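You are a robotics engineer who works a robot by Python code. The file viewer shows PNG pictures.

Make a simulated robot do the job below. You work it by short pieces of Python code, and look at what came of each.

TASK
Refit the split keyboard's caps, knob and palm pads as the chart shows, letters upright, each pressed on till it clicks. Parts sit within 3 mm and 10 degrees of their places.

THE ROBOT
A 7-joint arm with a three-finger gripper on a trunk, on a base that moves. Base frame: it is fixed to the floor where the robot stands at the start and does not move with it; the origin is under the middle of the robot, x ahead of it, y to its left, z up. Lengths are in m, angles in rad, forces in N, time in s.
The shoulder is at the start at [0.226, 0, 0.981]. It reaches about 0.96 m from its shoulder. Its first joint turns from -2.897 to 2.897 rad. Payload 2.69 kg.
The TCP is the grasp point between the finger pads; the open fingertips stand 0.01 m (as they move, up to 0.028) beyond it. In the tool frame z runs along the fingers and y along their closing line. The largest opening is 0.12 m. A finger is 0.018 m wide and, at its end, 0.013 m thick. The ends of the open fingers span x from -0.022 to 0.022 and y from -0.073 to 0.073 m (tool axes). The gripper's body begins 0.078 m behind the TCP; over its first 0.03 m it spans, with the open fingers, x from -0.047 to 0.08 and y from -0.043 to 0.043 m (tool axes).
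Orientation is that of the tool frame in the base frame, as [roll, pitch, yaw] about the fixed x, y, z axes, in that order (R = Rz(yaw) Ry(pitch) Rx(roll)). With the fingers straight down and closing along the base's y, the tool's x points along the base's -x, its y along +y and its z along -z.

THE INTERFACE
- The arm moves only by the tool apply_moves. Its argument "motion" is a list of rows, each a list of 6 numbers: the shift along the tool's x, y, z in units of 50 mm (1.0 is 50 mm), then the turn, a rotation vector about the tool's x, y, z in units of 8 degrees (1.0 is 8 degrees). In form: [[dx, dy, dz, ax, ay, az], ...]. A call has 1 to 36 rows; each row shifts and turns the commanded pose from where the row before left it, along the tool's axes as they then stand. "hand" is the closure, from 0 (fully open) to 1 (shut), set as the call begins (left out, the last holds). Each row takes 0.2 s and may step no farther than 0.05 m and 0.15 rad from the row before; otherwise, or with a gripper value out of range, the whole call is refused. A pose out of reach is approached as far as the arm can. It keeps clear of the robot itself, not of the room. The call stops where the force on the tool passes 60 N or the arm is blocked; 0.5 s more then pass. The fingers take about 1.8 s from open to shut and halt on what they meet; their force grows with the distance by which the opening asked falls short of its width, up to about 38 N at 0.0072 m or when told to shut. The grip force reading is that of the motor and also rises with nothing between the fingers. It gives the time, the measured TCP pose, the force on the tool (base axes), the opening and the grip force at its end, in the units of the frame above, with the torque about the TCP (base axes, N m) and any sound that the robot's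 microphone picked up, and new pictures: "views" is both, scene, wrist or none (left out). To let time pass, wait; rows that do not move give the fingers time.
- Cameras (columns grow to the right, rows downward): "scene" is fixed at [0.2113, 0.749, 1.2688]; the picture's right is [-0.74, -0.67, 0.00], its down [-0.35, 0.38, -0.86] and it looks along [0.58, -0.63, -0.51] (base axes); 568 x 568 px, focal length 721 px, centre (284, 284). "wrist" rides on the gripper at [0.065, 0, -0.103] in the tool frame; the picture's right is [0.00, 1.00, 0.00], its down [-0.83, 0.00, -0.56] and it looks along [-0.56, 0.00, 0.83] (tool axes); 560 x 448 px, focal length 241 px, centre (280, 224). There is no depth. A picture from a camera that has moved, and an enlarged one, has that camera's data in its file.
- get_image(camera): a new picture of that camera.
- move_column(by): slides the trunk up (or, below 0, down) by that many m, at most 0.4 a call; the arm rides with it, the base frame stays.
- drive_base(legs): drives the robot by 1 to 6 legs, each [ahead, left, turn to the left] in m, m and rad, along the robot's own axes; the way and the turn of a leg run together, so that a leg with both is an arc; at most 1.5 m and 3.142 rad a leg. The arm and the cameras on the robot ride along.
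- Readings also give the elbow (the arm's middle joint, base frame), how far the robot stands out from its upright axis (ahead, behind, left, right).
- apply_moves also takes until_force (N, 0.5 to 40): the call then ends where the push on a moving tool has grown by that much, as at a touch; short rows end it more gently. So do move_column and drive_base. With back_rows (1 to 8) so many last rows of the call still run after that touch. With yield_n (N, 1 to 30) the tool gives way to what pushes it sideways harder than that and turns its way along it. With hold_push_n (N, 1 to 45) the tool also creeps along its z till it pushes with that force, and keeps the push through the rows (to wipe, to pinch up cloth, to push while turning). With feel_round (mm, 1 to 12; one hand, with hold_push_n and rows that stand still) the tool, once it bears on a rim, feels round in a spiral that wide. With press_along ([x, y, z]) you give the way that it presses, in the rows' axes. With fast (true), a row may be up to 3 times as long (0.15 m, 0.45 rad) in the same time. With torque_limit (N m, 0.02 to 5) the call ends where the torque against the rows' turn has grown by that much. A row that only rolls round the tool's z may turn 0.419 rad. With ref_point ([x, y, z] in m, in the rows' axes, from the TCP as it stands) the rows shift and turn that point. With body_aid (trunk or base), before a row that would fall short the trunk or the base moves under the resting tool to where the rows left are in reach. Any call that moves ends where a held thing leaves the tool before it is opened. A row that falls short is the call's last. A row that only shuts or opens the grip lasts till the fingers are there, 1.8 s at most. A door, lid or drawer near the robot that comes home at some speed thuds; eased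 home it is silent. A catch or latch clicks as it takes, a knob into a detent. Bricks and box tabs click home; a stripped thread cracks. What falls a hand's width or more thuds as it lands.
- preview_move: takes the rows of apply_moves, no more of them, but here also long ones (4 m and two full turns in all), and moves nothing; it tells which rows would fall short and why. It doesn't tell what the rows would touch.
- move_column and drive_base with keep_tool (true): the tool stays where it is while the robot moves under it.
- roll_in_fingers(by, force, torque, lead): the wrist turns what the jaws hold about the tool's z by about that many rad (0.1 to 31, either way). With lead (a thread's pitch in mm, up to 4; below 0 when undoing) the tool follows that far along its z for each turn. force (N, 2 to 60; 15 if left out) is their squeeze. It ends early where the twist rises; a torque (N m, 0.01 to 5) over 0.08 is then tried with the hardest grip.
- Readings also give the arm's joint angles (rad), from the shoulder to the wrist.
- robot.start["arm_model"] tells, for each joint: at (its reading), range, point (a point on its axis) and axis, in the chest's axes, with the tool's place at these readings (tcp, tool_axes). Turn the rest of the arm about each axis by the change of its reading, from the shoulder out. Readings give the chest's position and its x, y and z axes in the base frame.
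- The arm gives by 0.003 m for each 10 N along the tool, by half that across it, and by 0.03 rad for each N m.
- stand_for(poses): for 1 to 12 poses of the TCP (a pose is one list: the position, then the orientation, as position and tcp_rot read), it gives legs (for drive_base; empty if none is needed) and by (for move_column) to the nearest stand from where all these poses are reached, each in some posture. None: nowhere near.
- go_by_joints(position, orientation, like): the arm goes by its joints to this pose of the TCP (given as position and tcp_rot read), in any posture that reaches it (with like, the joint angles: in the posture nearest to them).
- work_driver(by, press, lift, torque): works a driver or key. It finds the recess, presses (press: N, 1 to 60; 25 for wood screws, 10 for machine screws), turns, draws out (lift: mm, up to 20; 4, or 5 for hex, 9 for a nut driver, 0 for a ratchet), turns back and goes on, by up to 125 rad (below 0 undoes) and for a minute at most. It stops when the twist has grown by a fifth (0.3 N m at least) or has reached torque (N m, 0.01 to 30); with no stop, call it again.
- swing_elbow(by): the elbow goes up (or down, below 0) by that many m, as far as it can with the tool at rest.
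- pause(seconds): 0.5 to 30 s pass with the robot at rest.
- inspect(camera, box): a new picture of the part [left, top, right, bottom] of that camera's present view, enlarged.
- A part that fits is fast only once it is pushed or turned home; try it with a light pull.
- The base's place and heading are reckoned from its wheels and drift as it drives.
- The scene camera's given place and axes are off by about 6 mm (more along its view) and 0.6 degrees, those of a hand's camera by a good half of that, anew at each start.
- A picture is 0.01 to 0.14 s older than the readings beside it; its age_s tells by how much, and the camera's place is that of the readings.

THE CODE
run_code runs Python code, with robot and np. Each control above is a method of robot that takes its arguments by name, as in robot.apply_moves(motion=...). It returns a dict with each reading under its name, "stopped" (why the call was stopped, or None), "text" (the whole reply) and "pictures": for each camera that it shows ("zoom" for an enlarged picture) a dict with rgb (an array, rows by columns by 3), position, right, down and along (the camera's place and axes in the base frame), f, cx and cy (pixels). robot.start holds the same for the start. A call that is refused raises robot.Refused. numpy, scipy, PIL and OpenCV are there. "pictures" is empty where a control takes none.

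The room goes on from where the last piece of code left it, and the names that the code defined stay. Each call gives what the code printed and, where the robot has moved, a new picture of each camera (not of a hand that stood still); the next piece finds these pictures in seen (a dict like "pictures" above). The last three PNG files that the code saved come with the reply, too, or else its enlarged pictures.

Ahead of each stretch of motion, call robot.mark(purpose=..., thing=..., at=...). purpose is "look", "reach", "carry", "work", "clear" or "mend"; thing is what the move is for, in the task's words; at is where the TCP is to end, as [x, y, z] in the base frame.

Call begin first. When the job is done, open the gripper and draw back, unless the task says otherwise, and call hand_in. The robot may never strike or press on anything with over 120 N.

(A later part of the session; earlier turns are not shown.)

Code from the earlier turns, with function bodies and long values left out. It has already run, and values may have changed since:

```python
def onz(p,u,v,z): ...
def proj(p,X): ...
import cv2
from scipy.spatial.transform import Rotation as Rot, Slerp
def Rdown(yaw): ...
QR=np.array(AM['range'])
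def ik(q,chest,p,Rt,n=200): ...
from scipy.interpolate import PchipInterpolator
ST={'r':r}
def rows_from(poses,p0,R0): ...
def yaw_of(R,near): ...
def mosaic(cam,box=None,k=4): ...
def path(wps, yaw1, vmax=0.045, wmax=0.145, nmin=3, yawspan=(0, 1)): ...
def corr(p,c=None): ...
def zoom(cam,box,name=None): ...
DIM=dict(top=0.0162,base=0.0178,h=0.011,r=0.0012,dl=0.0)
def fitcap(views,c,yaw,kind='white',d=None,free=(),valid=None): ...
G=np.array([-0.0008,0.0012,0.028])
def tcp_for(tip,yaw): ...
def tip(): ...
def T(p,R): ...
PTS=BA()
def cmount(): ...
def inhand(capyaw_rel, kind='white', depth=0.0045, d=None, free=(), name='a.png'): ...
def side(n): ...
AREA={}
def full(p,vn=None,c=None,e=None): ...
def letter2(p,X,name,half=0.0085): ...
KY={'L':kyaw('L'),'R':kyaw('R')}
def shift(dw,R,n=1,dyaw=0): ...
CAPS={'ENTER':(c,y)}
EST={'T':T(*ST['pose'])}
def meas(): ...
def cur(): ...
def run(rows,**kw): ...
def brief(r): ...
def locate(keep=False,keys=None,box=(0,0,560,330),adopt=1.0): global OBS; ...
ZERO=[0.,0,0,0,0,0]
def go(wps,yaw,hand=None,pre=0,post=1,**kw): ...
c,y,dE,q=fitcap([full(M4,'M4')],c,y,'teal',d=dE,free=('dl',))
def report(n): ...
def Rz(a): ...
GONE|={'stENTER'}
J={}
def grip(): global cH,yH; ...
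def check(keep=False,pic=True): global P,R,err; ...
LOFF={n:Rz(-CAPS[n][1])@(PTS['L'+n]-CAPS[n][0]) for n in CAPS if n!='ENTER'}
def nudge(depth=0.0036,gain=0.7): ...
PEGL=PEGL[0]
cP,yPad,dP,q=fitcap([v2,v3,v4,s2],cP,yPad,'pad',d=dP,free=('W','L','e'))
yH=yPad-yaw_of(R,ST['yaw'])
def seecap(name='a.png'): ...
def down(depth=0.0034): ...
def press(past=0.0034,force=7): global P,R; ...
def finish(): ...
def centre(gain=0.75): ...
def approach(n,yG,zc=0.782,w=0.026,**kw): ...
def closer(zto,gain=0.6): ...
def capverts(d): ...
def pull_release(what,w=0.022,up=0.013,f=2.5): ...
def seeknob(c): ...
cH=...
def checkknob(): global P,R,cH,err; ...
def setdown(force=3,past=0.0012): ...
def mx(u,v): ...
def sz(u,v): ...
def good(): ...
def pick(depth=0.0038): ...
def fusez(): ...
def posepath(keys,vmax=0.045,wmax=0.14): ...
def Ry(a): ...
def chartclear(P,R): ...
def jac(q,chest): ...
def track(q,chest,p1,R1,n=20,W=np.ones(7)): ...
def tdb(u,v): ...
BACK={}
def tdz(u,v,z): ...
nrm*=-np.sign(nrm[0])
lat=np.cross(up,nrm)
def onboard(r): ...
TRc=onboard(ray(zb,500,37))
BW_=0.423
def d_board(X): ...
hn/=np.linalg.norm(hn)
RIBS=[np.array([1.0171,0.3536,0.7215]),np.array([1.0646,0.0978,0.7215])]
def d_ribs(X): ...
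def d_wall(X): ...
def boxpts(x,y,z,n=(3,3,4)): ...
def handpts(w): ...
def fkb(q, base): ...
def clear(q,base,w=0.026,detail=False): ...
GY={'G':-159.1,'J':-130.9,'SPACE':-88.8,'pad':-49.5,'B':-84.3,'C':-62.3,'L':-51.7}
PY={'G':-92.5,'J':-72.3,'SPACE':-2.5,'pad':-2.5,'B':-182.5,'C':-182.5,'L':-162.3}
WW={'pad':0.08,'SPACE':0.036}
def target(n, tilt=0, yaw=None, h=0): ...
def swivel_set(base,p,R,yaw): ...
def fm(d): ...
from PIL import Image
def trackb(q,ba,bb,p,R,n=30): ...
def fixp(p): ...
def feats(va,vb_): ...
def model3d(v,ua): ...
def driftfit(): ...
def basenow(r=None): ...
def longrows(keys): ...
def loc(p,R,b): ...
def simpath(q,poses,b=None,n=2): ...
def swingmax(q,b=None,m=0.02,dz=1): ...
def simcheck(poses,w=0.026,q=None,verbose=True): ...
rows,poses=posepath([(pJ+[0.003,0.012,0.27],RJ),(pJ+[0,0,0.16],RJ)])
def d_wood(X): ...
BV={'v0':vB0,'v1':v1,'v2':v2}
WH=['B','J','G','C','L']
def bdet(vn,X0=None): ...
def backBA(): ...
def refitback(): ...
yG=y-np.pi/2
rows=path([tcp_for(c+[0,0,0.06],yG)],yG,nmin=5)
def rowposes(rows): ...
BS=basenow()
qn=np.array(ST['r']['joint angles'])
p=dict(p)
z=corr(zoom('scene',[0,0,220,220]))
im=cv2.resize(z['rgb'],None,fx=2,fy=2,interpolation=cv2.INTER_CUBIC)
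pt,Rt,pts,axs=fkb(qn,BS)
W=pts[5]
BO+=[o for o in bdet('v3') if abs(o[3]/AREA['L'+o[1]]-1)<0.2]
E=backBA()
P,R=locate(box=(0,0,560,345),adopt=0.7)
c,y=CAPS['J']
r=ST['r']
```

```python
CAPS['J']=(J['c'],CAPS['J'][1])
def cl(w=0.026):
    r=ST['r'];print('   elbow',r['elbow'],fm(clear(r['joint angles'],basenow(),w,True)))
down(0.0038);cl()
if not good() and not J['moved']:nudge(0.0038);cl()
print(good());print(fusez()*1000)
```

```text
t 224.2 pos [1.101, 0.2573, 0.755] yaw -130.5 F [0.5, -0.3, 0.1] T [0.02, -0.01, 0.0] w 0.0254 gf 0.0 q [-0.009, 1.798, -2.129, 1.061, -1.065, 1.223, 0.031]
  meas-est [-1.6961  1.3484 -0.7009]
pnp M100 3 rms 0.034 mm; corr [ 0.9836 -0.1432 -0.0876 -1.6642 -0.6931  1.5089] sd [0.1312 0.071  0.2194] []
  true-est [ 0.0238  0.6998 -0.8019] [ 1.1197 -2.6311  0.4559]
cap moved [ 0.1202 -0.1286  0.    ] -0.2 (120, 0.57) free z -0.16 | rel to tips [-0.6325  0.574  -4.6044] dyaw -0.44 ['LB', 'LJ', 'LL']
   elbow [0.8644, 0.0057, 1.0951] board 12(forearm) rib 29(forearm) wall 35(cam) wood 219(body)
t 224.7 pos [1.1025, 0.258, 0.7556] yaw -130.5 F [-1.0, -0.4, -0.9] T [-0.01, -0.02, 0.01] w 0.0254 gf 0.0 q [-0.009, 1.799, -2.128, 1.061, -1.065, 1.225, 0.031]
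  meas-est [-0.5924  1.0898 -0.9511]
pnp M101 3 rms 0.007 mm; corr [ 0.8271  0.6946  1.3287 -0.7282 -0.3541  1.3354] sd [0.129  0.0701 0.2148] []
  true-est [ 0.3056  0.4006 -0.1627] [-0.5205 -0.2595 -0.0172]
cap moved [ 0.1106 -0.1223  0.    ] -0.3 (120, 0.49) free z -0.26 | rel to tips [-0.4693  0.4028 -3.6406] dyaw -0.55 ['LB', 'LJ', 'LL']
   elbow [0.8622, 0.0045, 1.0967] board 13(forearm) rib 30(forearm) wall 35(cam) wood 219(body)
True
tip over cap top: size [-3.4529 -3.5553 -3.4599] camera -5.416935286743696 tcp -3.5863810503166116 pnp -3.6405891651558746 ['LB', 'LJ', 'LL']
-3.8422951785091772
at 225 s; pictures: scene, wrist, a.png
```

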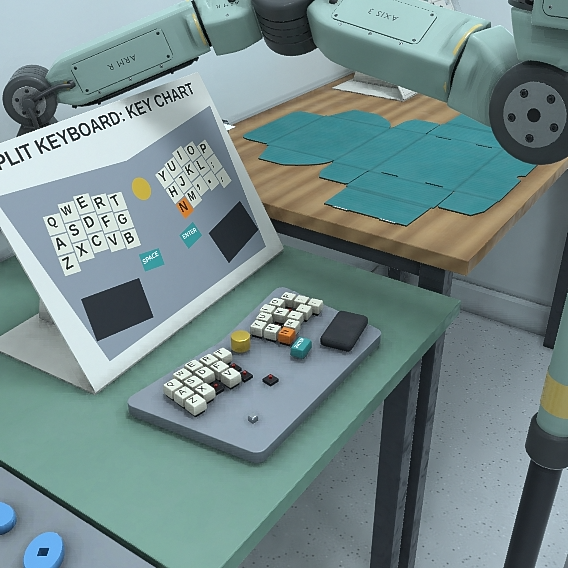

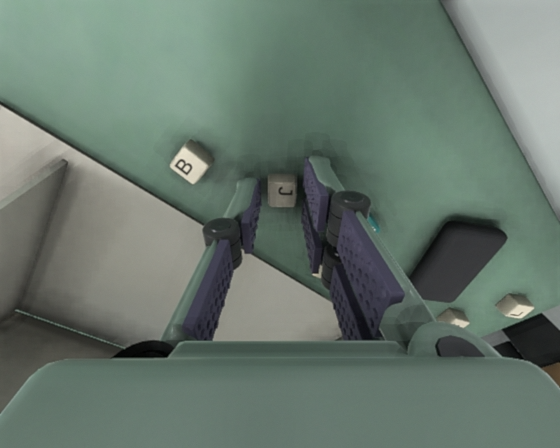

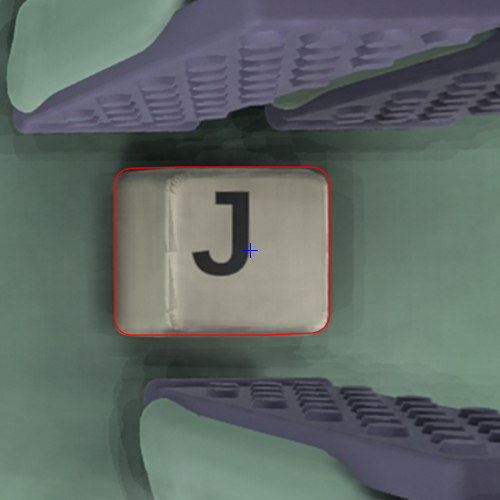

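```python
print(grip())
def simn(q,poses,b,k=0.5,m=0.3,sub=2):
    chs=np.array([0.1255,0,b[3]]);q=np.array(q,float);out=[];p0,R0=fkb(q,b)[:2]
    for p,R in poses:
        for s in np.arange(1,sub+1)/sub:
            pp=p0+(p-p0)*s;RR=R0@Rot.from_rotvec(Rot.from_matrix(R0.T@R).as_rotvec()*s).as_matrix()
            g=np.maximum(0,m-(q-QR[:,0]))-np.maximum(0,m-(QR[:,1]-q));Jm=jac(q,chs)[2];nv=np.linalg.svd(Jm)[2][-1]
            q=q+k*nv*(nv@g);q=track(q,chs,*loc(pp,RR,b),n=1)
        p0,R0=p,R;out.append(q.copy())
    return out
# three recorded moves
def lin(qa,qb,n,z=1):
    pa,Ra=fkb(qa,BS)[:2];pb,Rb=fkb(qb,BS)[:2];t=np.arange(1,n+1)/n;s=0.6*t+0.4*(3*t**2-2*t**3)
    return [(pa+(pb-pa)*a,Rb) for a in s]+[(pb,Rb)]*z
qa=np.array([-0.124,2.14,-2.407,0.988,-0.618,1.346,-0.136]);qb=np.array([-0.009,1.918,-2.143,1.089,-0.974,1.274,0.03]);qc=np.array([-0.003,1.817,-2.122,1.073,-1.056,1.236,0.035])
q00=np.array([0.176,1.955,-1.391,1.602,-1.904,1.637,-0.257])
for m in (0.2,0.25,0.3,0.35,0.4,0.5):
  for k in (0.5,1,2,4):
    a=simn(qa,lin(qa,qb,5),BS,k,m)[-1];b=simn(qb,lin(qb,qc,4),BS,k,m)[-1];c_=simn(q00,poses+poses[-1:],BS,k,m)[-1];d=simn(qc,[fkb(qc,BS)[:2]]*3,BS,k,m)[-1]
    print(m,k,round(a[2]-qb[2],3),round(b[2]-qc[2],3),round(c_[2]+1.44,3),round(d[2]-qc[2],3))
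```

```text
t 225.7 pos [1.1025, 0.258, 0.7557] yaw -130.5 F [-0.7, -0.5, -0.3] T [-0.01, 0.01, 0.04] w 0.0174 gf 31.6 q [-0.009, 1.799, -2.128, 1.061, -1.065, 1.225, 0.031]
  >> mean force: [0.01, 0.27, -0.02]
  meas-est [-0.7804  0.8497 -0.8017]
in hand [-0.3117  0.2056 -3.6406] yaw 90.53 (120, 1.19)
in hand [-0.6102  0.2077 -3.0338] yaw 90.35 (120, 0.86)
True
0.2 0.5 -0.21 -0.051 0.01 0.0
0.2 1 -0.146 -0.051 -0.032 0.0
0.2 2 -0.064 -0.051 -0.085 0.0
0.2 4 0.024 -0.051 -0.142 0.0
0.25 0.5 -0.148 -0.051 -0.033 0.0
0.25 1 -0.058 -0.051 -0.104 0.0
0.25 2 0.042 -0.05 -0.188 0.0
0.25 4 0.14 -0.049 -0.231 0.0
0.3 0.5 -0.084 -0.038 -0.073 0.0
0.3 1 0.03 -0.027 -0.152 0.0
0.3 2 0.143 -0.011 -0.206 0.0
0.3 4 0.247 0.011 -0.215 0.0
0.35 0.5 -0.018 -0.009 -0.1 0.001
0.35 1 0.118 0.017 -0.17 0.002
0.35 2 0.239 0.053 -0.201 0.004
0.35 4 0.345 0.091 -0.198 0.005
0.4 0.5 0.048 0.028 -0.117 0.025
0.4 1 0.205 0.078 -0.178 0.046
0.4 2 0.331 0.127 -0.193 0.075
0.4 4 0.44 0.175 -0.191 0.101
0.5 0.5 0.182 0.123 -0.119 0.091
0.5 1 0.374 0.219 -0.177 0.152
0.5 2 0.455 0.298 -0.191 0.234
0.5 4 0.455 0.36 -0.188 0.288
at 226 s; pictures: scene, wrist, a.png
```

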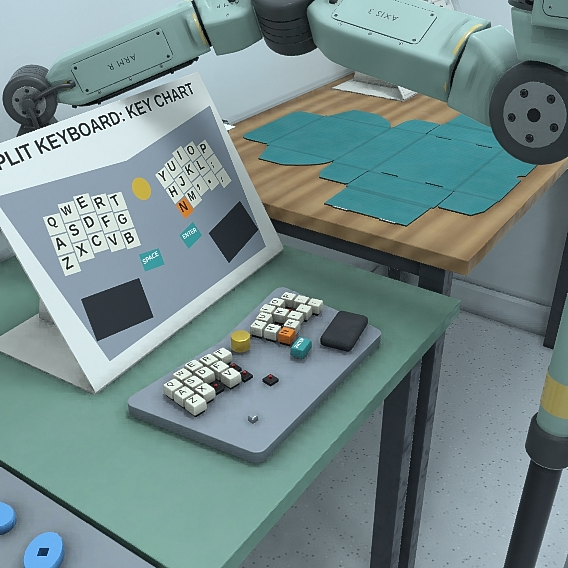

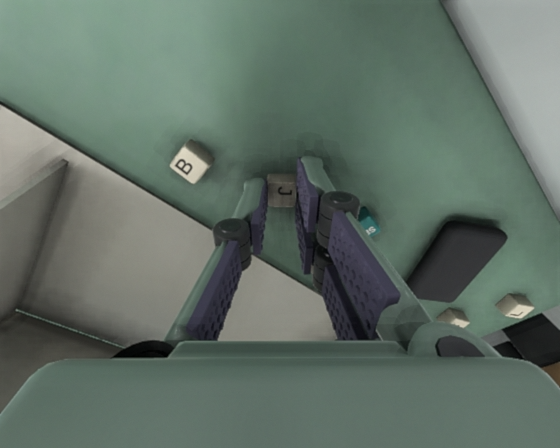

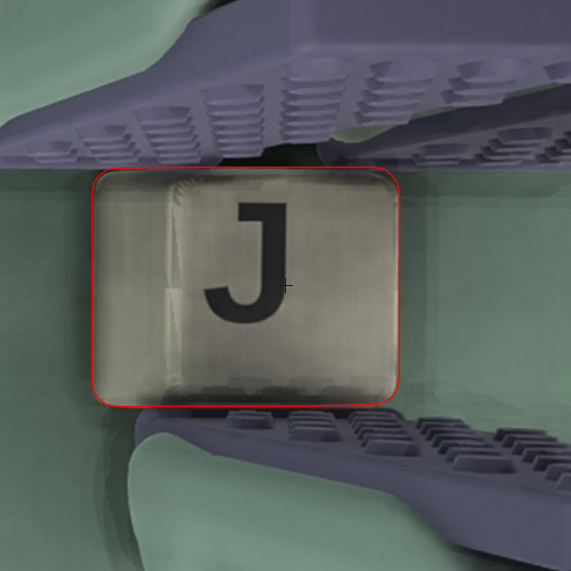

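```python
from scipy.interpolate import CubicSpline
def arc(tips,R1,yaw1,span=(0.2,0.85),vmax=0.046,wmax=0.145,a0=0.014,a1=0.0065,R0tilt=None):
    # fingertip path through way points; turn about the vertical within span; eases in and out
    p0,R0=cur();y0=yaw_of(R0,ST['yaw']);pts=np.array([p0+R0@G]+[np.array(t,float) for t in tips])
    d=np.r_[0,np.cumsum(np.linalg.norm(np.diff(pts,axis=0),axis=1))];u=np.linspace(0,d[-1],1500);C=PchipInterpolator(d,pts)(u)
    s=np.r_[0,np.cumsum(np.linalg.norm(np.diff(C,axis=0),axis=1))];L=s[-1]
    t0=Rot.from_matrix(R0@Rdown(y0).T).as_rotvec();t1=Rot.from_matrix(R1@Rdown(yaw1).T).as_rotvec()
    k=np.clip((s/L-span[0])/(span[1]-span[0]),0,1);k=0.75*k+0.25*(3*k**2-2*k**3)
    dk=np.abs(np.gradient(k,s))*(abs(yaw1-y0)+np.linalg.norm(t1-t0))+1e-9
    v=np.minimum.reduce([np.full_like(s,vmax),wmax*0.97/dk,np.sqrt(2*a0*(s+0.0015)),np.sqrt(2*a1*(L-s+0.0002))])
    tt=np.r_[0,np.cumsum(np.diff(s)/((v[1:]+v[:-1])/2))];n=int(np.ceil(tt[-1]));poses=[]
    for t in np.arange(1,n+1)/n*tt[-1]:
        kk=np.interp(t,tt,k);X=np.array([np.interp(t,tt,C[:,i]) for i in range(3)])
        Rk=Rot.from_rotvec(t0*(1-kk)+t1*kk).as_matrix()@Rdown(y0+(yaw1-y0)*kk);poses.append((X-Rk@G,Rk))
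    return rows_from(poses,p0,R0),poses
def simcheck(poses,w=0.026,q=None,verbose=True,load=None):
    b=basenow();q=np.array(ST['r']['joint angles']) if q is None else q
    pf=fkb(q,b)[0];off=pf-cur()[0] if np.linalg.norm(pf-cur()[0])<0.01 else 0*pf
    fine=[];p0,R0=fkb(q,b)[:2]
    for p,R in poses:
        fine+=[((p0+p)/2,R0@Rot.from_rotvec(Rot.from_matrix(R0.T@R).as_rotvec()/2).as_matrix()),(p,R)];p0,R0=p,R
    qs=simn(q,fine+fine[-1:]*2,b,0.5,0.36,1)
    ds=[clear(k,b,w,True) for k in qs];worst={k:min((d[k] for d in ds),key=lambda v:v[0]) for k in ds[0]}
    if load is not None:
        X=np.vstack([p+(G+load)@R.T for p,R in fine]);worst['load']=(round(float(np.minimum(d_board(X),d_wall(X)).min()*1000),1),'load')
    lim=np.minimum(np.array(qs)-QR[:,0],QR[:,1]-np.array(qs)).min(0)
    if verbose:print('worst',fm(worst),'| end',fm(ds[-1]),'| q',qs[-1].round(2),'elbow',fkb(qs[-1],b)[2][3].round(3),'margin',lim.round(2))
    return qs,worst
CAPL=boxpts((-0.01,0.01),(-0.01,0.01),(0,0.009),(2,2,2))
def edgept(a,b):
    # where the line a-b crosses the chart's top edge, seen from above
    m=np.cross(lat,[0,0,1]);t=((TRc-a)@m)/((b-a)@m);Ep=a+t*(b-a);Ep[2]=0.9825;return Ep
def outkeys(t0,tp,zt=1.028,lift=None):
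    u=(tp-t0)*[1,1,0];u/=np.linalg.norm(u);Ep=edgept(t0,tp);D=np.linalg.norm((Ep-t0)[:2])
    up_=np.zeros(3) if lift is None else np.array(lift)
    return [t0+[0,0,0.06]+up_*0.5,np.r_[(t0+up_)[:2],0.88],np.r_[(t0+up_*0.8+u*0.12*D)[:2],0.985],np.r_[(Ep-u*0.45*D)[:2],zt-0.006],np.r_[Ep[:2],zt],np.r_[(Ep+u*0.07)[:2],zt-0.025],
            tp+(Ep-tp)*[0.22,0.22,0]+[0,0,0.095],tp-u*0.006+[0,0,0.025],tp]
def placeyaw(n):
    y=np.degrees(KY[side(n)]-yH);return np.radians(y+360*np.round((PY[n]-y)/360))
n='J';yP=placeyaw(n);tp=PTS['st'+n]+[0,0,DIM['h']+0.017]-Rdown(yP)@(cH-G)
rows,poses=arc(outkeys(tip(),tp),Rdown(yP),yP,span=(0.3,0.85));print(len(rows),np.degrees(yP))
qs,wst=simcheck(poses,load=CAPL);print(robot.preview_move(motion=rows)['text'])
print(np.array([p+R_@G for p,R_ in poses]).round(3)[::2]);print(np.array([fkb(q,BS)[2][3] for q in qs[::6]]).round(2))
```

```text
21 -72.88491085606407
worst board 18(forearm) rib 32(forearm) wall 35(cam) wood 208(side) load 32(load) | end board 108(finger) rib 147(finger) wall 364(elbow) wood 208(side) | q [ 0.5   1.68 -1.6   2.48 -1.53  1.47  0.09] elbow [ 0.838 -0.168  1.071] margin [2.34 0.05 0.44 0.09 1.33 0.28 2.9 ]
every row is in reach
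[[1.103 0.258 0.74 ]
 [1.103 0.258 0.808]
 [1.102 0.257 0.9  ]
 [1.089 0.255 0.99 ]
 [1.012 0.238 1.028]
 [0.929 0.22  0.998]
 [0.86  0.205 0.94 ]
 [0.803 0.192 0.873]
 [0.758 0.183 0.823]
 [0.74  0.179 0.786]
 [0.737 0.178 0.771]]
[[ 0.86  0.01  1.1 ]
 [ 0.85  0.    1.15]
 [ 0.84  0.01  1.19]
 [ 0.82 -0.08  1.22]
 [ 0.83 -0.14  1.16]
 [ 0.83 -0.17  1.11]
 [ 0.84 -0.17  1.08]
 [ 0.84 -0.17  1.07]]
at 226 s; pictures: scene, wrist
```

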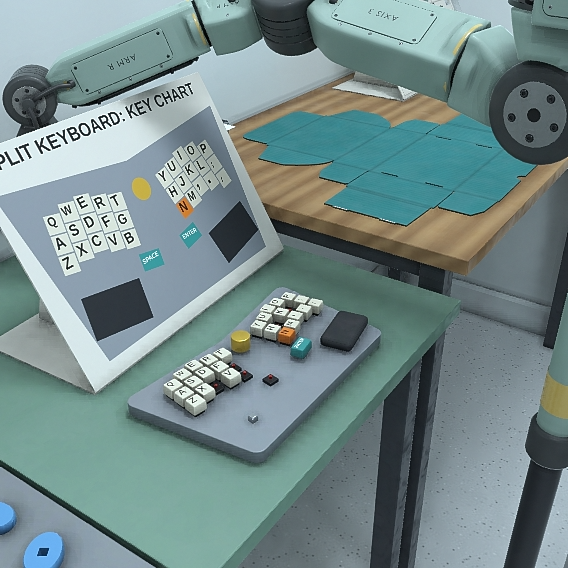

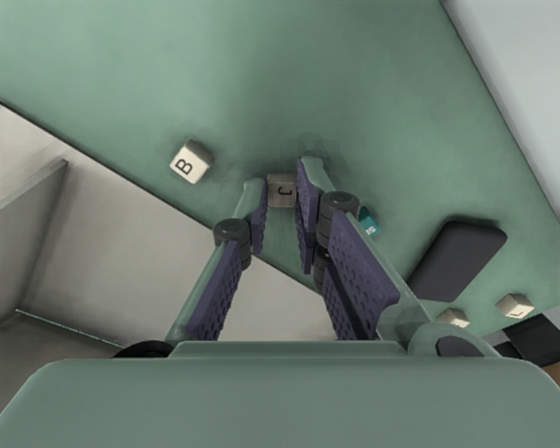

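```python
rows,poses=arc(outkeys(tip(),tp,zt=1.033),Rdown(yP),yP,span=(0.3,0.85));J['yP']=yP
robot.mark(purpose="carry",thing="J cap",at=list(tcp_for(tp-[0,0,0.017+0.0036],yP)))
ST['ytarget']=yP;run(rows+[ZERO]);cl()
cH2,yH2,_=inhand(yH,'white',J['dep'])
check();print(list(ST['det']))
```

```text
t 230.5 pos [0.7347, 0.1761, 0.7989] yaw -73.0 F [-0.2, 0.1, 0.2] T [0.01, -0.01, 0.02] w 0.0174 gf 32.1 q [0.506, 1.726, -1.63, 2.485, -1.524, 1.405, 0.084]
  meas-est [-1.9458 -1.5633 -0.8844]
   elbow [0.8379, -0.1674, 1.09] board 110(finger) rib 148(finger) wall 366(elbow) wood 206(side)
in hand [ 0.0676  0.2858 -3.6406] yaw 91.78 (79, 0.82)
pnp M102 3 rms 0.082 mm; corr [-0.6807  1.4691 -0.7307 -0.2345 -0.219   1.1631] sd [0.1269 0.1349 0.3653] []
  true-est [-1.6891 -1.831  -1.5624] [ 6.1922 -0.2461 -0.1483]
bottom-stem mm [-1.68   -1.6026 15.4388] above home 19.06 tilt [0.0002 0.0062] yaw err -0.01
['LY', 'stL', 'K_H']
at 231 s; pictures: scene, wrist, a.png, b.png
```

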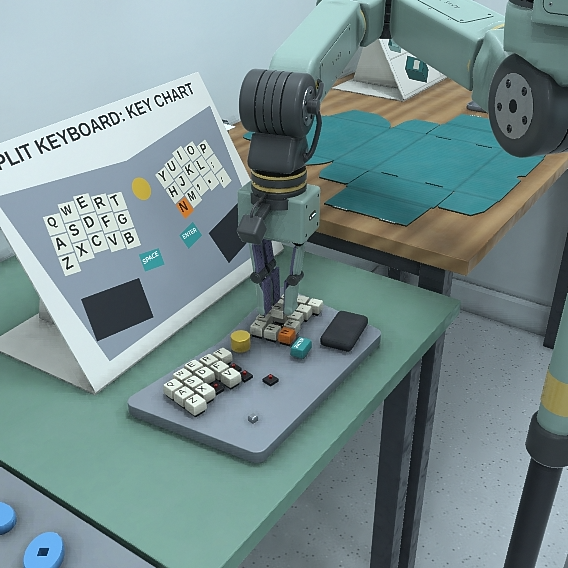

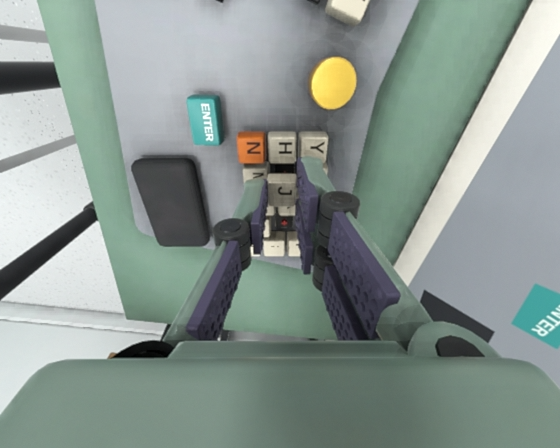

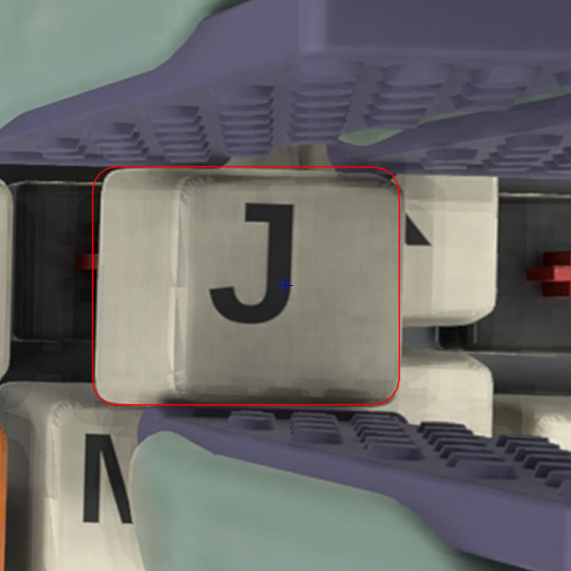

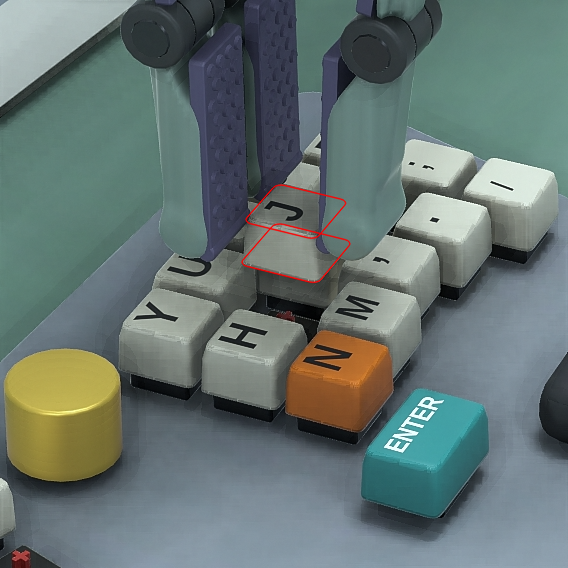

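```python
Fm=np.diag([-1.,1,-1])
def handview(depth):
    u=proj(dict(position=cmount()[0],right=cmount()[1][:,0],down=cmount()[1][:,1],along=cmount()[1][:,2],f=241.3,cx=280,cy=224),G-[0,0,depth])
    v=zoom('wrist',[u[0]-47,u[1]-40,u[0]+47,u[1]+35.2]);t_,R_=cmount();v['position']=Fm@t_;v['right'],v['down'],v['along']=(Fm@R_).T;return v
def reletter():
    n=J['n'];v=handview(J['dep']);c=Fm@cH;X=c+Rz(yH)@LOFF[n];AREA.pop('tmp',None);uv=letter2(v,X,'tmp');a=AREA.pop('tmp',None)
    Lc=onz(v,*uv,X[2]);print('letter shift in hand',Fm@(Lc-X)*1000,a,AREA['L'+n]);return Fm@(Lc-X)
yH=np.radians(88.9);dl=reletter();cH=cH+dl;print((cH-G)*1000)
err=report('J')
```

```text
letter shift in hand [-0.1732 -0.3353 -0.    ] 2086 1846
[-0.4848 -0.1297 -3.6406]
bottom-stem mm [-1.9495 -1.8667 15.4371] above home 19.06 tilt [0.0002 0.0062] yaw err -1.63
at 231 s; pictures: 2888_zoom.png
```

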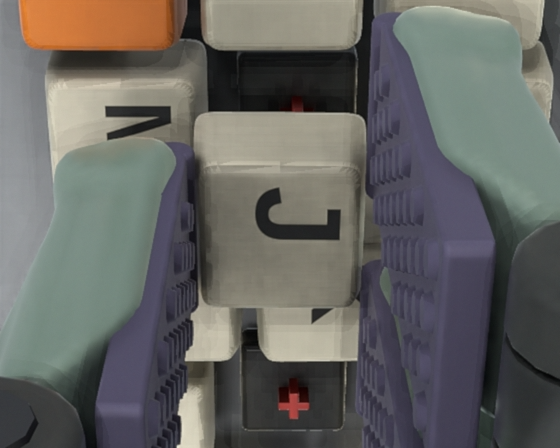

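```python
cH=G+np.array([-0.0006,0.0001,-0.00364]);err=report('J')
def closer(zto,gain=0.65):
    dy=(KY[side(J['n'])]-yH-yaw_of(R,ST['yaw'])+np.pi)%(2*np.pi)-np.pi
    if abs(dy)<np.radians(0.8):dy=0
    run(shift([-err[0]*gain,-err[1]*gain,min(zto-err[2],-0.0005)],R,2,dy)+[ZERO]);check()
closer(0.0105);print(list(ST['det']))
if np.linalg.norm(err[:2])<0.0015:
    print(setdown());print(list(ST['det']))
```

```text
bottom-stem mm [-1.6961 -1.9093 15.4363] above home 19.06 tilt [0.0002 0.0062] yaw err -1.63
t 231.5 pos [0.7365, 0.1775, 0.7935] yaw -71.1 F [0.4, 0.1, 0.1] T [-0.01, -0.01, 0.0] w 0.0174 gf 31.9 q [0.496, 1.721, -1.648, 2.477, -1.541, 1.401, 0.058]
  meas-est [0.0249 1.3133 0.0622]
pnp M103 3 rms 0.048 mm; corr [ 0.1282  0.2841  0.0065 -0.2409 -0.284   0.7705] sd [0.1194 0.131  0.3512] []
  true-est [ 0.666   0.755  -0.0307] [-2.4734 -2.0508  2.7221]
bottom-stem mm [ 0.1463  0.014  10.4703] above home 14.09 tilt [0.0023 0.0037] yaw err 0.16
['LY', 'stL', 'K_H']
t 233.9 pos [0.7358, 0.1778, 0.7832] yaw -71.1 F [0.8, -0.8, 0.6] T [-0.01, -0.04, -0.02] w 0.0174 gf 31.6 q [0.49, 1.71, -1.682, 2.477, -1.574, 1.389, 0.065]
  >> stopped in row 9: the force on the tool changed by as much as was asked; the commanded pose now lies on the row's line, as far along as the tool got
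  meas-est [0. 0. 0.]
pnp M104 2 rms 0.02 mm; corr [-0.8103  0.3011 -0.4603  0.1281  0.0623  0.4591] sd [0.1146 0.1816 0.4048] []
  true-est [ 0.1254 -0.6338 -0.2387] [1.3971 0.1452 0.0979]
bottom-stem mm [-0.6519  0.1976  0.3453] above home 3.97 tilt [0.0021 0.0051] yaw err 0.16
True
['stL', 'K_H']
at 234 s; pictures: scene, wrist, b.png
```

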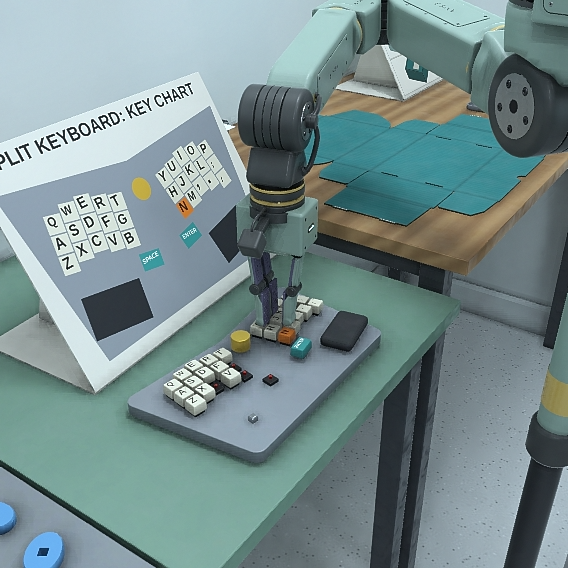

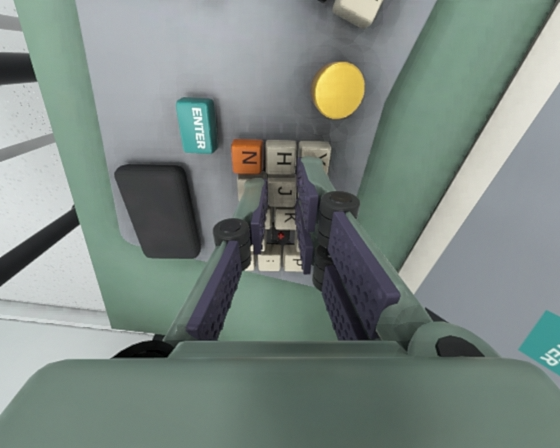

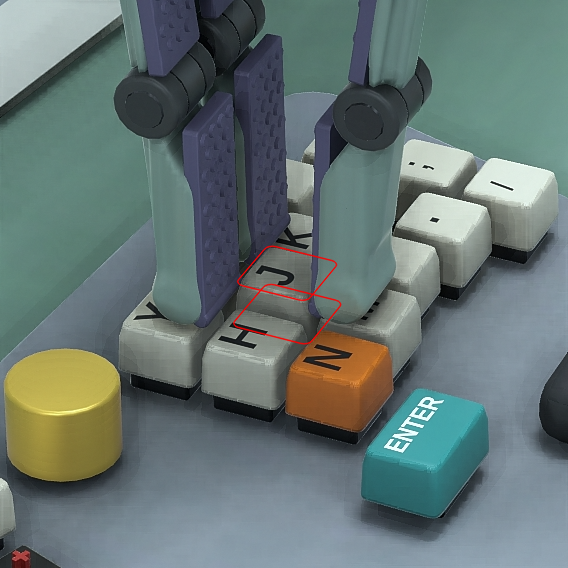

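```python
print(finish());print(list(ST['det']))
```

```text
t 234.8 pos [0.7349, 0.1788, 0.7867] yaw -71.2 F [0.5, 0.8, 0.1] T [0.0, 0.01, 0.01] w 0.0228 gf 0.1 q [0.489, 1.716, -1.667, 2.478, -1.56, 1.395, 0.066]
  meas-est [-1.1244  1.6666 -0.37  ]
pnp M105 4 rms 0.117 mm; corr [-0.3666 -0.1696  0.0974 -0.227  -0.2556  1.3132] sd [0.1081 0.1535 0.3165] []
  true-est [-0.6543  0.5951  0.0093] [-0.2742 -1.4946 -1.1173]
tips over seated tops mm 4.509376567200851
letter off its place (if 1 mm proud) mm [ 0.0216 -0.0893  0.    ]
t 237.0 pos [0.7377, 0.1777, 0.7811] yaw -71.2 F [-0.2, 0.3, 0.5] T [-0.04, -0.02, 0.0] w 0.0036 gf 0.0 q [0.49, 1.709, -1.686, 2.475, -1.578, 1.388, 0.063]
  >> heard: snap
  >> stopped in row 5: the force on the tool changed by as much as was asked; the commanded pose now lies on the row's line, as far along as the tool got
  meas-est [0. 0. 0.]
pnp M106 2 rms 0.032 mm; corr [-1.6449 -0.6484 -0.1535 -0.2856  0.0692  0.7438] sd [0.1336 0.1571 0.3603] []
  true-est [-0.8115 -1.4261 -0.0363] [-0.8103 -0.8299  0.6469]
tips vs seated tops mm -1.6710421240809792
True
['LY', 'stL']
at 237 s; pictures: scene, wrist, a.png
```

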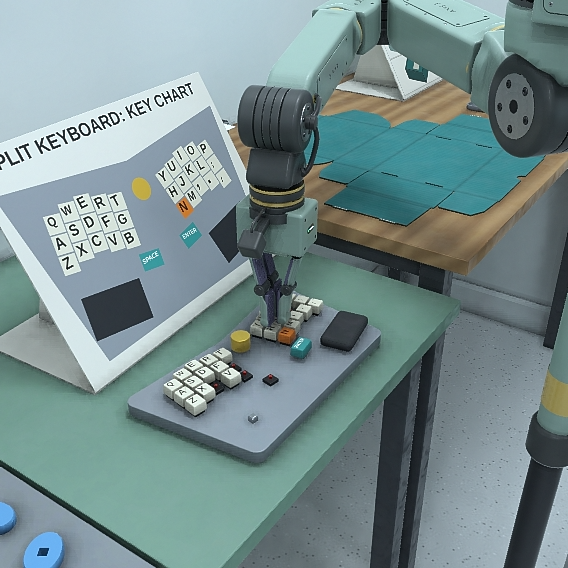

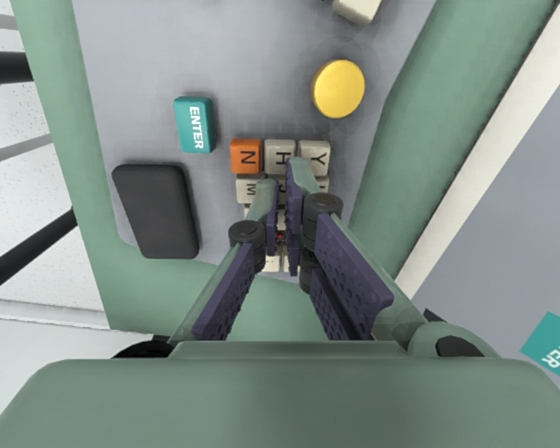

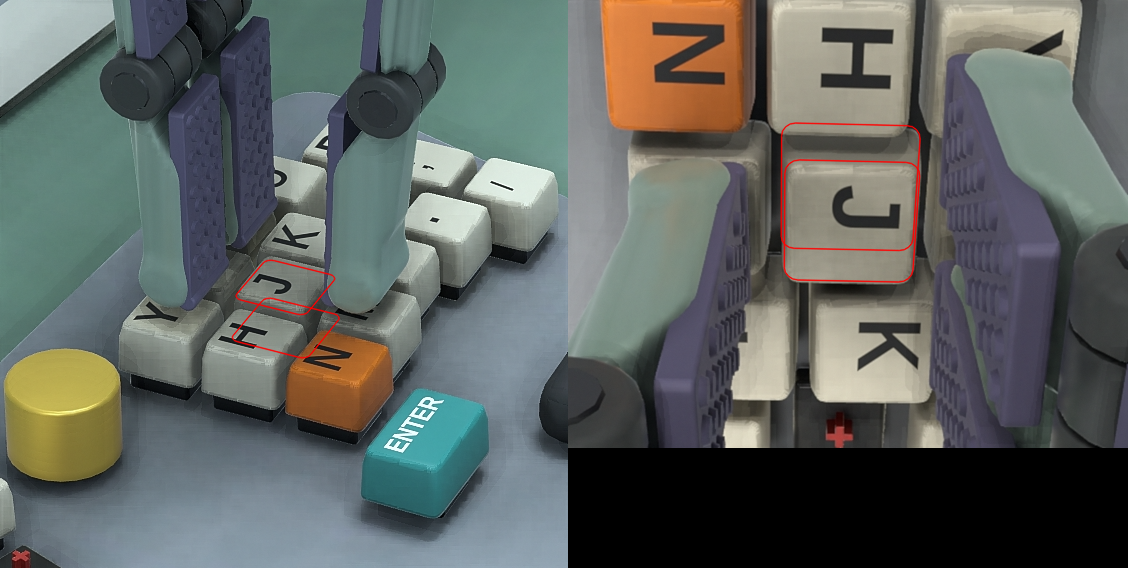

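```python
BS=basenow();print(BS)
def eqpost(p,R,yaw,m=0.355):
    ss=[q for q in swivel_set(BS,p,R,yaw) if q[1]<QR[1,1]-m and q[2]>QR[2,0]+m];return ss[-1]
def tgt(n,yaw,tx=0,ty=0,h=0):
    R=Rdown(np.radians(yaw))@Rot.from_rotvec(np.radians([tx,ty,0])).as_matrix()
    return CAPS[n][0]+[0,0,h-(0.009 if n=='pad' else 0.0038)]-R@G,R
for n in ('G','B','C','SPACE','pad','L'):
    y0=np.degrees(CAPS[n][1]);y0=y0+90*np.round((GY[n]-y0)/90);GY[n]=y0
    for tx,ty in ((0,0),(3,0),(-3,0),(0,3),(0,-3)):
        p,R_=tgt(n,y0,tx,ty);q=eqpost(p,R_,y0);print(n,round(y0,1),tx,ty,q.round(2),fm(clear(q,BS,WW.get(n,0.026),True)))
```

```text
[ 0.284  -0.0176 -0.0157  1.0361]
G -159.4 0 0 [ 0.22  1.8  -2.02  1.3  -1.21  1.22  0.59] board 2(forearm) rib 7(forearm) wall 46(cam) wood 158(finger)
G -159.4 3 0 [ 0.24  1.8  -2.02  1.3  -1.16  1.19  0.55] board 2(forearm) rib 7(forearm) wall 45(cam) wood 152(body)
G -159.4 -3 0 [ 0.2   1.8  -2.02  1.3  -1.26  1.25  0.63] board 1(forearm) rib 7(forearm) wall 48(cam) wood 160(finger)
G -159.4 0 3 [ 0.26  1.8  -1.99  1.37 -1.28  1.18  0.64] board -4(forearm) rib 1(forearm) wall 54(cam) wood 157(body)
G -159.4 0 -3 [ 0.18  1.8  -2.05  1.23 -1.14  1.26  0.54] board 7(forearm) rib 9(forearm) wall 39(cam) wood 158(finger)
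B -84.4 0 0 [-0.09  1.8  -2.13  1.08 -1.08  1.22 -0.67] board 8(forearm) rib 45(body) wall 85(wrist) wood 260(elbow)
B -84.4 3 0 [-0.13  1.81 -2.2   1.   -0.95  1.24 -0.75] board 13(forearm) rib 51(body) wall 72(wrist) wood 264(elbow)
B -84.4 -3 0 [-0.05  1.8  -2.08  1.16 -1.18  1.19 -0.6 ] board 2(forearm) rib 39(body) wall 96(body) wood 258(elbow)
B -84.4 0 3 [-0.04  1.8  -2.1   1.12 -1.07  1.18 -0.68] board 7(forearm) rib 48(body) wall 86(wrist) wood 257(elbow)
B -84.4 0 -3 [-0.13  1.8  -2.16  1.04 -1.08  1.25 -0.67] board 8(forearm) rib 42(body) wall 85(wrist) wood 263(elbow)
C -60.8 0 0 [ 0.38  1.8  -2.07  1.19 -1.14  1.21 -1.42] board 10(forearm) rib 59(body) wall 51(body) wood 14(side)
C -60.8 3 0 [ 0.32  1.8  -2.11  1.11 -1.09  1.27 -1.46] board 14(forearm) rib 63(body) wall 43(body) wood 17(side)
C -60.8 -3 0 [ 0.43  1.8  -2.03  1.26 -1.2   1.17 -1.38] board 5(forearm) rib 53(cam) wall 56(body) wood 12(side)
C -60.8 0 3 [ 0.37  1.81 -2.1   1.16 -1.06  1.2  -1.49] board 15(forearm) rib 62(cam) wall 47(body) wood 8(side)
C -60.8 0 -3 [ 0.37  1.81 -2.07  1.22 -1.21  1.22 -1.37] board 7(forearm) rib 54(body) wall 53(body) wood 20(side)
SPACE -89.6 0 0 [ 0.08  1.8  -2.13  1.07 -1.08  1.22 -0.76] board 16(forearm) rib 14(forearm) wall 52(wrist) wood 165(side)
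SPACE -89.6 3 0 [ 0.03  1.81 -2.21  0.99 -0.95  1.25 -0.84] board 20(forearm) rib 10(forearm) wall 39(wrist) wood 164(side)
SPACE -89.6 -3 0 [ 0.12  1.8  -2.08  1.16 -1.17  1.18 -0.69] board 11(forearm) rib 6(forearm) wall 58(body) wood 165(side)
SPACE -89.6 0 3 [ 0.12  1.81 -2.13  1.1  -1.04  1.17 -0.78] board 15(forearm) rib 12(forearm) wall 53(body) wood 158(side)
SPACE -89.6 0 -3 [ 0.04  1.8  -2.16  1.04 -1.08  1.25 -0.75] board 17(forearm) rib 13(forearm) wall 50(wrist) wood 171(side)
pad -50.0 0 0 [ 0.15  1.79 -2.19  0.97 -1.01  1.22 -1.63] board 18(forearm) rib 33(forearm) wall 6(finger) wood 87(side)
pad -50.0 3 0 [ 0.1   1.76 -2.19  0.87 -1.01  1.3  -1.66] board 17(forearm) rib 30(forearm) wall 2(finger) wood 90(side)
pad -50.0 -3 0 [ 0.2   1.81 -2.17  1.05 -1.04  1.15 -1.6 ] board 16(forearm) rib 39(forearm) wall 8(finger) wood 83(side)
pad -50.0 0 3 [ 0.14  1.78 -2.2   0.92 -0.94  1.24 -1.69] board 18(forearm) rib 39(forearm) wall 3(finger) wood 81(side)
pad -50.0 0 -3 [ 0.15  1.8  -2.18  1.01 -1.08  1.21 -1.57] board 17(forearm) rib 27(forearm) wall 7(finger) wood 91(finger)
L -52.1 0 0 [ 0.24  1.77 -2.2   0.87 -0.99  1.25 -1.78] board 25(forearm) rib 88(forearm) wall 4(body) wood -3(side)
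L -52.1 3 0 [ 0.19  1.73 -2.2   0.77 -1.    1.33 -1.81] board 21(forearm) rib 81(forearm) wall -4(body) wood -1(side)
L -52.1 -3 0 [ 0.29  1.79 -2.2   0.97 -0.99  1.17 -1.75] board 27(forearm) rib 86(cam) wall 9(body) wood -6(body)
L -52.1 0 3 [ 0.23  1.75 -2.21  0.81 -0.92  1.28 -1.84] board 28(forearm) rib 94(forearm) wall -1(body) wood -6(body)
L -52.1 0 -3 [ 0.25  1.78 -2.19  0.93 -1.06  1.23 -1.71] board 22(forearm) rib 83(forearm) wall 7(body) wood 1(side)
at 237 s; pictures: none, as the robot has not moved
```

```python
import time
def eqpostb(b,p,R,yaw,m=0.355):
    ss=[q for q in swivel_set(b,p,R,yaw) if q[1]<QR[1,1]-m and q[2]>QR[2,0]+m];return ss[-1] if ss else None
def q4place(b,n):
    X=(PEGL+[0,0,0.004] if n=='pad' else PTS['st'+n]+[0,0,0.006]);y=np.radians(PY[n]);p=tcp_for(X,y);Rb=Rz(b[2])
    pl,Rl=loc(p,Rdown(y),b);az=np.arctan2(pl[1],pl[0]-0.2255)
    q,_=ik(np.array([1.2-az,1.7,-1.6,2.3,-1.5,1.4,-1.2+az-y]),np.array([0.1255,0,b[3]]),pl,Rl);return q[3]
t0=time.time()
for bx,by in ((0.284,-0.018),(0.31,-0.018),(0.31,-0.08),(0.31,-0.15),(0.33,-0.22),(0.36,-0.3),(0.31,0.05),(0.32,0.12),(0.30,0.2)):
    b=np.array([bx,by,0,1.036]);o=[]
    for n in ('G','B','C','SPACE','pad','L'):
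        p,R_=tgt(n,GY[n]);q=eqpostb(b,p,R_,GY[n])
        if q is None:o.append(n+' --');continue
        d=clear(q,b,WW.get(n,0.026),True);o.append('%s %.0f/%.0f q4 %.2f'%(n,d['board'][0],d['rib'][0],q4place(b,n)))
    print(bx,by,' | '.join(o))
print(time.time()-t0)
```

```text
0.284 -0.018 G 2/7 q4 2.30 | B 8/45 q4 2.33 | C 10/59 q4 2.21 | SPACE 16/14 q4 2.41 | pad 18/32 q4 2.28 | L 24/88 q4 2.52
0.31 -0.018 G 4/7 q4 2.34 | B 11/45 q4 2.37 | C 14/59 q4 2.25 | SPACE 19/14 q4 2.45 | pad 22/49 q4 2.31 | L 35/92 q4 2.58
0.31 -0.08 G 5/10 q4 2.17 | B 10/45 q4 2.19 | C 17/59 q4 2.06 | SPACE 19/14 q4 2.27 | pad 23/50 q4 2.11 | L 39/92 q4 2.46
0.31 -0.15 G 4/8 q4 1.95 | B -3/45 q4 1.97 | C 18/59 q4 1.83 | SPACE 13/7 q4 2.05 | pad 16/50 q4 1.87 | L 40/92 q4 2.29
0.33 -0.22 G 4/9 q4 1.73 | B -- | C 23/59 q4 1.59 | SPACE 3/4 q4 1.83 | pad 10/50 q4 1.61 | L 47/92 q4 2.13
0.36 -0.3 G -2/6 q4 1.43 | B -- | C 27/59 q4 1.24 | SPACE -- | pad -2/50 q4 1.25 | L 54/92 q4 1.92
0.31 0.05 G 2/4 q4 2.51 | B 11/45 q4 2.54 | C 9/59 q4 2.43 | SPACE 18/10 q4 2.63 | pad 20/40 q4 2.50 | L 29/90 q4 2.68
0.32 0.12 G 0/8 q4 2.68 | B 10/45 q4 2.72 | C 6/59 q4 2.62 | SPACE 16/12 q4 2.80 | pad 18/30 q4 2.70 | L 24/77 q4 2.76
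0.3 0.2 G -2/12 q4 2.75 | B 6/45 q4 2.80 | C 6/43 q4 2.73 | SPACE 12/15 q4 2.89 | pad 17/16 q4 2.86 | L 16/44 q4 2.69
1.8711497783660889
at 237 s; pictures: none, as the robot has not moved
```

```python
def inkeys(t0,te,zt=1.024,off=None):
    u=(te-t0)*[1,1,0];u/=np.linalg.norm(u);Ep=edgept(t0,te);D=np.linalg.norm((Ep-te)[:2]);o=np.zeros(3) if off is None else np.array(off)
    return [t0+[0,0,0.028],t0+(Ep-t0)*[0.2,0.2,0]+[0,0,0.10],np.r_[(Ep-u*0.07)[:2],zt-0.025],np.r_[Ep[:2],zt],np.r_[(Ep+u*0.45*D)[:2],zt-0.006],np.r_[(te+o*0.8-u*0.12*D)[:2],0.98],np.r_[(te+o)[:2],0.88],te]
def simdesc(q,n,Rg,h0,w,steps):
    c=CAPS[n][0]-[0,0,0.009 if n=='pad' else 0.0038];b=basenow();out=[]
    for h in steps:
        q=simn(q,[(c+[0,0,h]-Rg@G,Rg)],b,0.5,0.36,2)[-1];out.append((round(h*1000),round(q[2],2),clear(q,b,w,True)['board'][0]))
    print(out,fm(clear(q,b,w,True)))
n='G';pG,RG=tgt(n,GY[n],0,-6);yG=np.radians(GY[n])
for h in (0.07,0.055,0.045):
    te=CAPS[n][0]+[0,0,h]
    rows,poses=arc(inkeys(tip(),te),RG,yG,span=(0.12,0.7));print(h,len(rows))
    qs,wst=simcheck(poses);q=swingmax(qs[-1]);print('  swing',q.round(2),fkb(q,BS)[2][3])
    simdesc(q,n,RG,h,0.026,[h*0.8,h*0.55,0.02,0.013,0.013,0.008,0,0,0,0])
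print(robot.preview_move(motion=rows)['text'])
```

```text
0.07 23
worst board 30(side) rib 24(forearm) wall 31(cam) wood 169(finger) | end board 36(side) rib 24(forearm) wall 31(cam) wood 169(finger) | q [ 0.21  1.73 -1.74  1.15 -1.31  1.57  0.55] elbow [ 0.865 -0.066  1.087] margin [2.3  0.17 0.83 0.08 1.3  0.12 2.45]
  swing [-0.05  2.11 -2.54  1.15 -0.54  1.22  0.28] [0.833  0.0093 1.1951]
[(56, np.float64(-2.39), np.float64(44.6)), (39, np.float64(-2.31), np.float64(49.1)), (20, np.float64(-2.26), np.float64(33.5)), (13, np.float64(-2.23), np.float64(27.0)), (13, np.float64(-2.21), np.float64(26.2)), (8, np.float64(-2.2), np.float64(21.8)), (0, np.float64(-2.2), np.float64(15.5)), (0, np.float64(-2.19), np.float64(15.2)), (0, np.float64(-2.18), np.float64(14.9)), (0, np.float64(-2.17), np.float64(14.7))] board 15(forearm) rib 8(forearm) wall 31(cam) wood 159(finger)
0.055 23
worst board 30(side) rib 17(forearm) wall 31(cam) wood 167(body) | end board 42(forearm) rib 17(forearm) wall 31(cam) wood 167(body) | q [ 0.21  1.71 -1.75  1.16 -1.32  1.55  0.55] elbow [ 0.866 -0.066  1.079] margin [2.3  0.16 0.82 0.08 1.3  0.12 2.45]
  swing [-0.05  2.08 -2.54  1.16 -0.56  1.19  0.28] [0.8367 0.009  1.1873]
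[(44, np.float64(-2.4), np.float64(50.7)), (30, np.float64(-2.31), np.float64(42.6)), (20, np.float64(-2.26), np.float64(33.5)), (13, np.float64(-2.23), np.float64(26.9)), (13, np.float64(-2.21), np.float64(26.2)), (8, np.float64(-2.2), np.float64(21.8)), (0, np.float64(-2.2), np.float64(15.4)), (0, np.float64(-2.19), np.float64(15.1)), (0, np.float64(-2.18), np.float64(14.9)), (0, np.float64(-2.17), np.float64(14.6))] board 15(forearm) rib 8(forearm) wall 31(cam) wood 159(finger)
0.045 23
worst board 30(side) rib 13(forearm) wall 31(cam) wood 164(finger) | end board 33(forearm) rib 13(forearm) wall 31(cam) wood 164(finger) | q [ 0.2   1.7  -1.76  1.16 -1.33  1.54  0.55] elbow [ 0.866 -0.066  1.074] margin [2.3  0.16 0.81 0.08 1.3  0.12 2.45]
  swing [-0.05  2.07 -2.54  1.16 -0.56  1.18  0.29] [0.8388 0.0097 1.1824]
[(36, np.float64(-2.4), np.float64(49.1)), (25, np.float64(-2.32), np.float64(38.5)), (20, np.float64(-2.26), np.float64(33.5)), (13, np.float64(-2.23), np.float64(26.9)), (13, np.float64(-2.21), np.float64(26.2)), (8, np.float64(-2.2), np.float64(21.8)), (0, np.float64(-2.2), np.float64(15.4)), (0, np.float64(-2.19), np.float64(15.2)), (0, np.float64(-2.18), np.float64(14.9)), (0, np.float64(-2.17), np.float64(14.6))] board 15(forearm) rib 8(forearm) wall 31(cam) wood 159(finger)
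every row is in reach
at 237 s; pictures: scene, wrist
```

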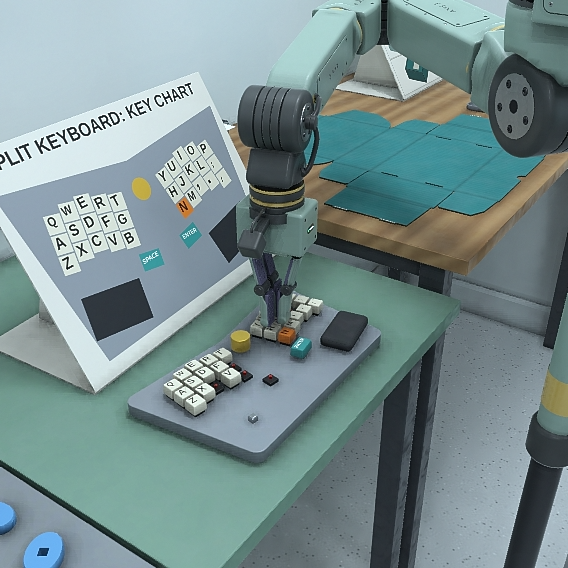

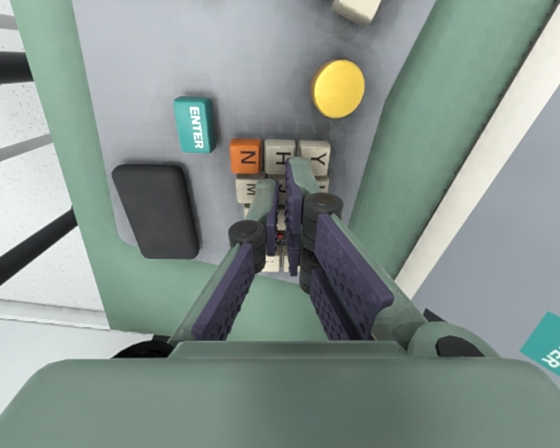

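```python
def d_ribs(X):
    out=[]
    for f in RIBS:
        D=X-f;e=np.array([0.272,0.962]);s=np.stack([D@hn,D[:,2]],-1)
        behind=-(s[:,0]*e[1]-s[:,1]*e[0]);front=(X-TRc)@nrm
        out.append(np.sqrt(np.maximum(np.abs(D@lat)-0.003,0)**2+np.maximum(np.maximum(np.maximum(behind,front),X[:,2]-0.945),0)**2))
    return np.minimum(*out)
def Rt_(tx,ty):return Rot.from_rotvec(np.radians([tx,ty,0])).as_matrix()
def goin(n,tx=0,ty=0,h=0.05,w=0.026,span=(0.12,0.7),off=None,minc=20,dry=False,hand=None,dxy=(0,0,0),**kw):
    yG=np.radians(GY[n]);RG=Rdown(yG)@Rt_(tx,ty);c,y=CAPS[n];te=c+[0,0,h]+dxy
    rows,poses=arc(inkeys(tip(),te,off=off,**kw),RG,yG,span=span);qs,wst=simcheck(poses,w);t=robot.preview_move(motion=rows)['text'];print(len(rows),t)
    if dry or min(v[0] for v in wst.values())<minc or 'every row is in reach' not in t:print('not moved');return False
    J.clear();J.update(n=n,yG=yG,RG=RG,tilt=np.array([tx,ty]),rel=(y-yG+np.pi)%(2*np.pi)-np.pi)
    robot.mark(purpose="reach",thing=('left palm pad' if n=='pad' else n+" cap"),at=list(c-[0,0,0.0038]-RG@G))
    ST['ytarget']=yG;run(rows+[ZERO],**({} if hand is None else dict(hand=hand)));cl(w);return True
def swing(by,w=0.026):
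    r=robot.swing_elbow(by=by);ST['r']=r;brief(r);cl(w)
goin('G',0,-5,h=0.05)
P,R=locate(box=(0,0,560,345),adopt=0.7);print(list(ST['det']))
```

```text
worst board 28(side) rib 65(finger) wall 34(cam) wood 165(finger) | end board 37(forearm) rib 65(finger) wall 34(cam) wood 165(finger) | q [ 0.22  1.7  -1.74  1.18 -1.34  1.54  0.56] elbow [ 0.866 -0.071  1.075] margin [2.3  0.17 0.83 0.08 1.3  0.13 2.44]
23 every row is in reach
t 242.1 pos [1.0896, 0.1894, 0.8082] yaw -159.3 F [-0.3, -0.7, 0.2] T [0.0, -0.01, 0.01] w 0.0036 gf 0.1 q [0.216, 1.695, -1.74, 1.176, -1.339, 1.538, 0.559]
  meas-est [-0.2419  1.1687 -1.4104]
   elbow [0.8667, -0.069, 1.0735] board 36(forearm) rib 66(finger) wall 33(cam) wood 166(body)
pnp M107 1 rms 0.01 mm; corr [ 1.0083  1.973   0.2644  0.5628 -0.2597 -0.5302] sd [0.5232 0.5217 0.9022] []
  true-est [ 1.1541  1.2476 -1.3564] [2.7416 2.5876 1.304 ]
['LB']
at 242 s; pictures: scene, wrist, 3009_zoom.png, 3010_zoom.png, 3011_zoom.png
```

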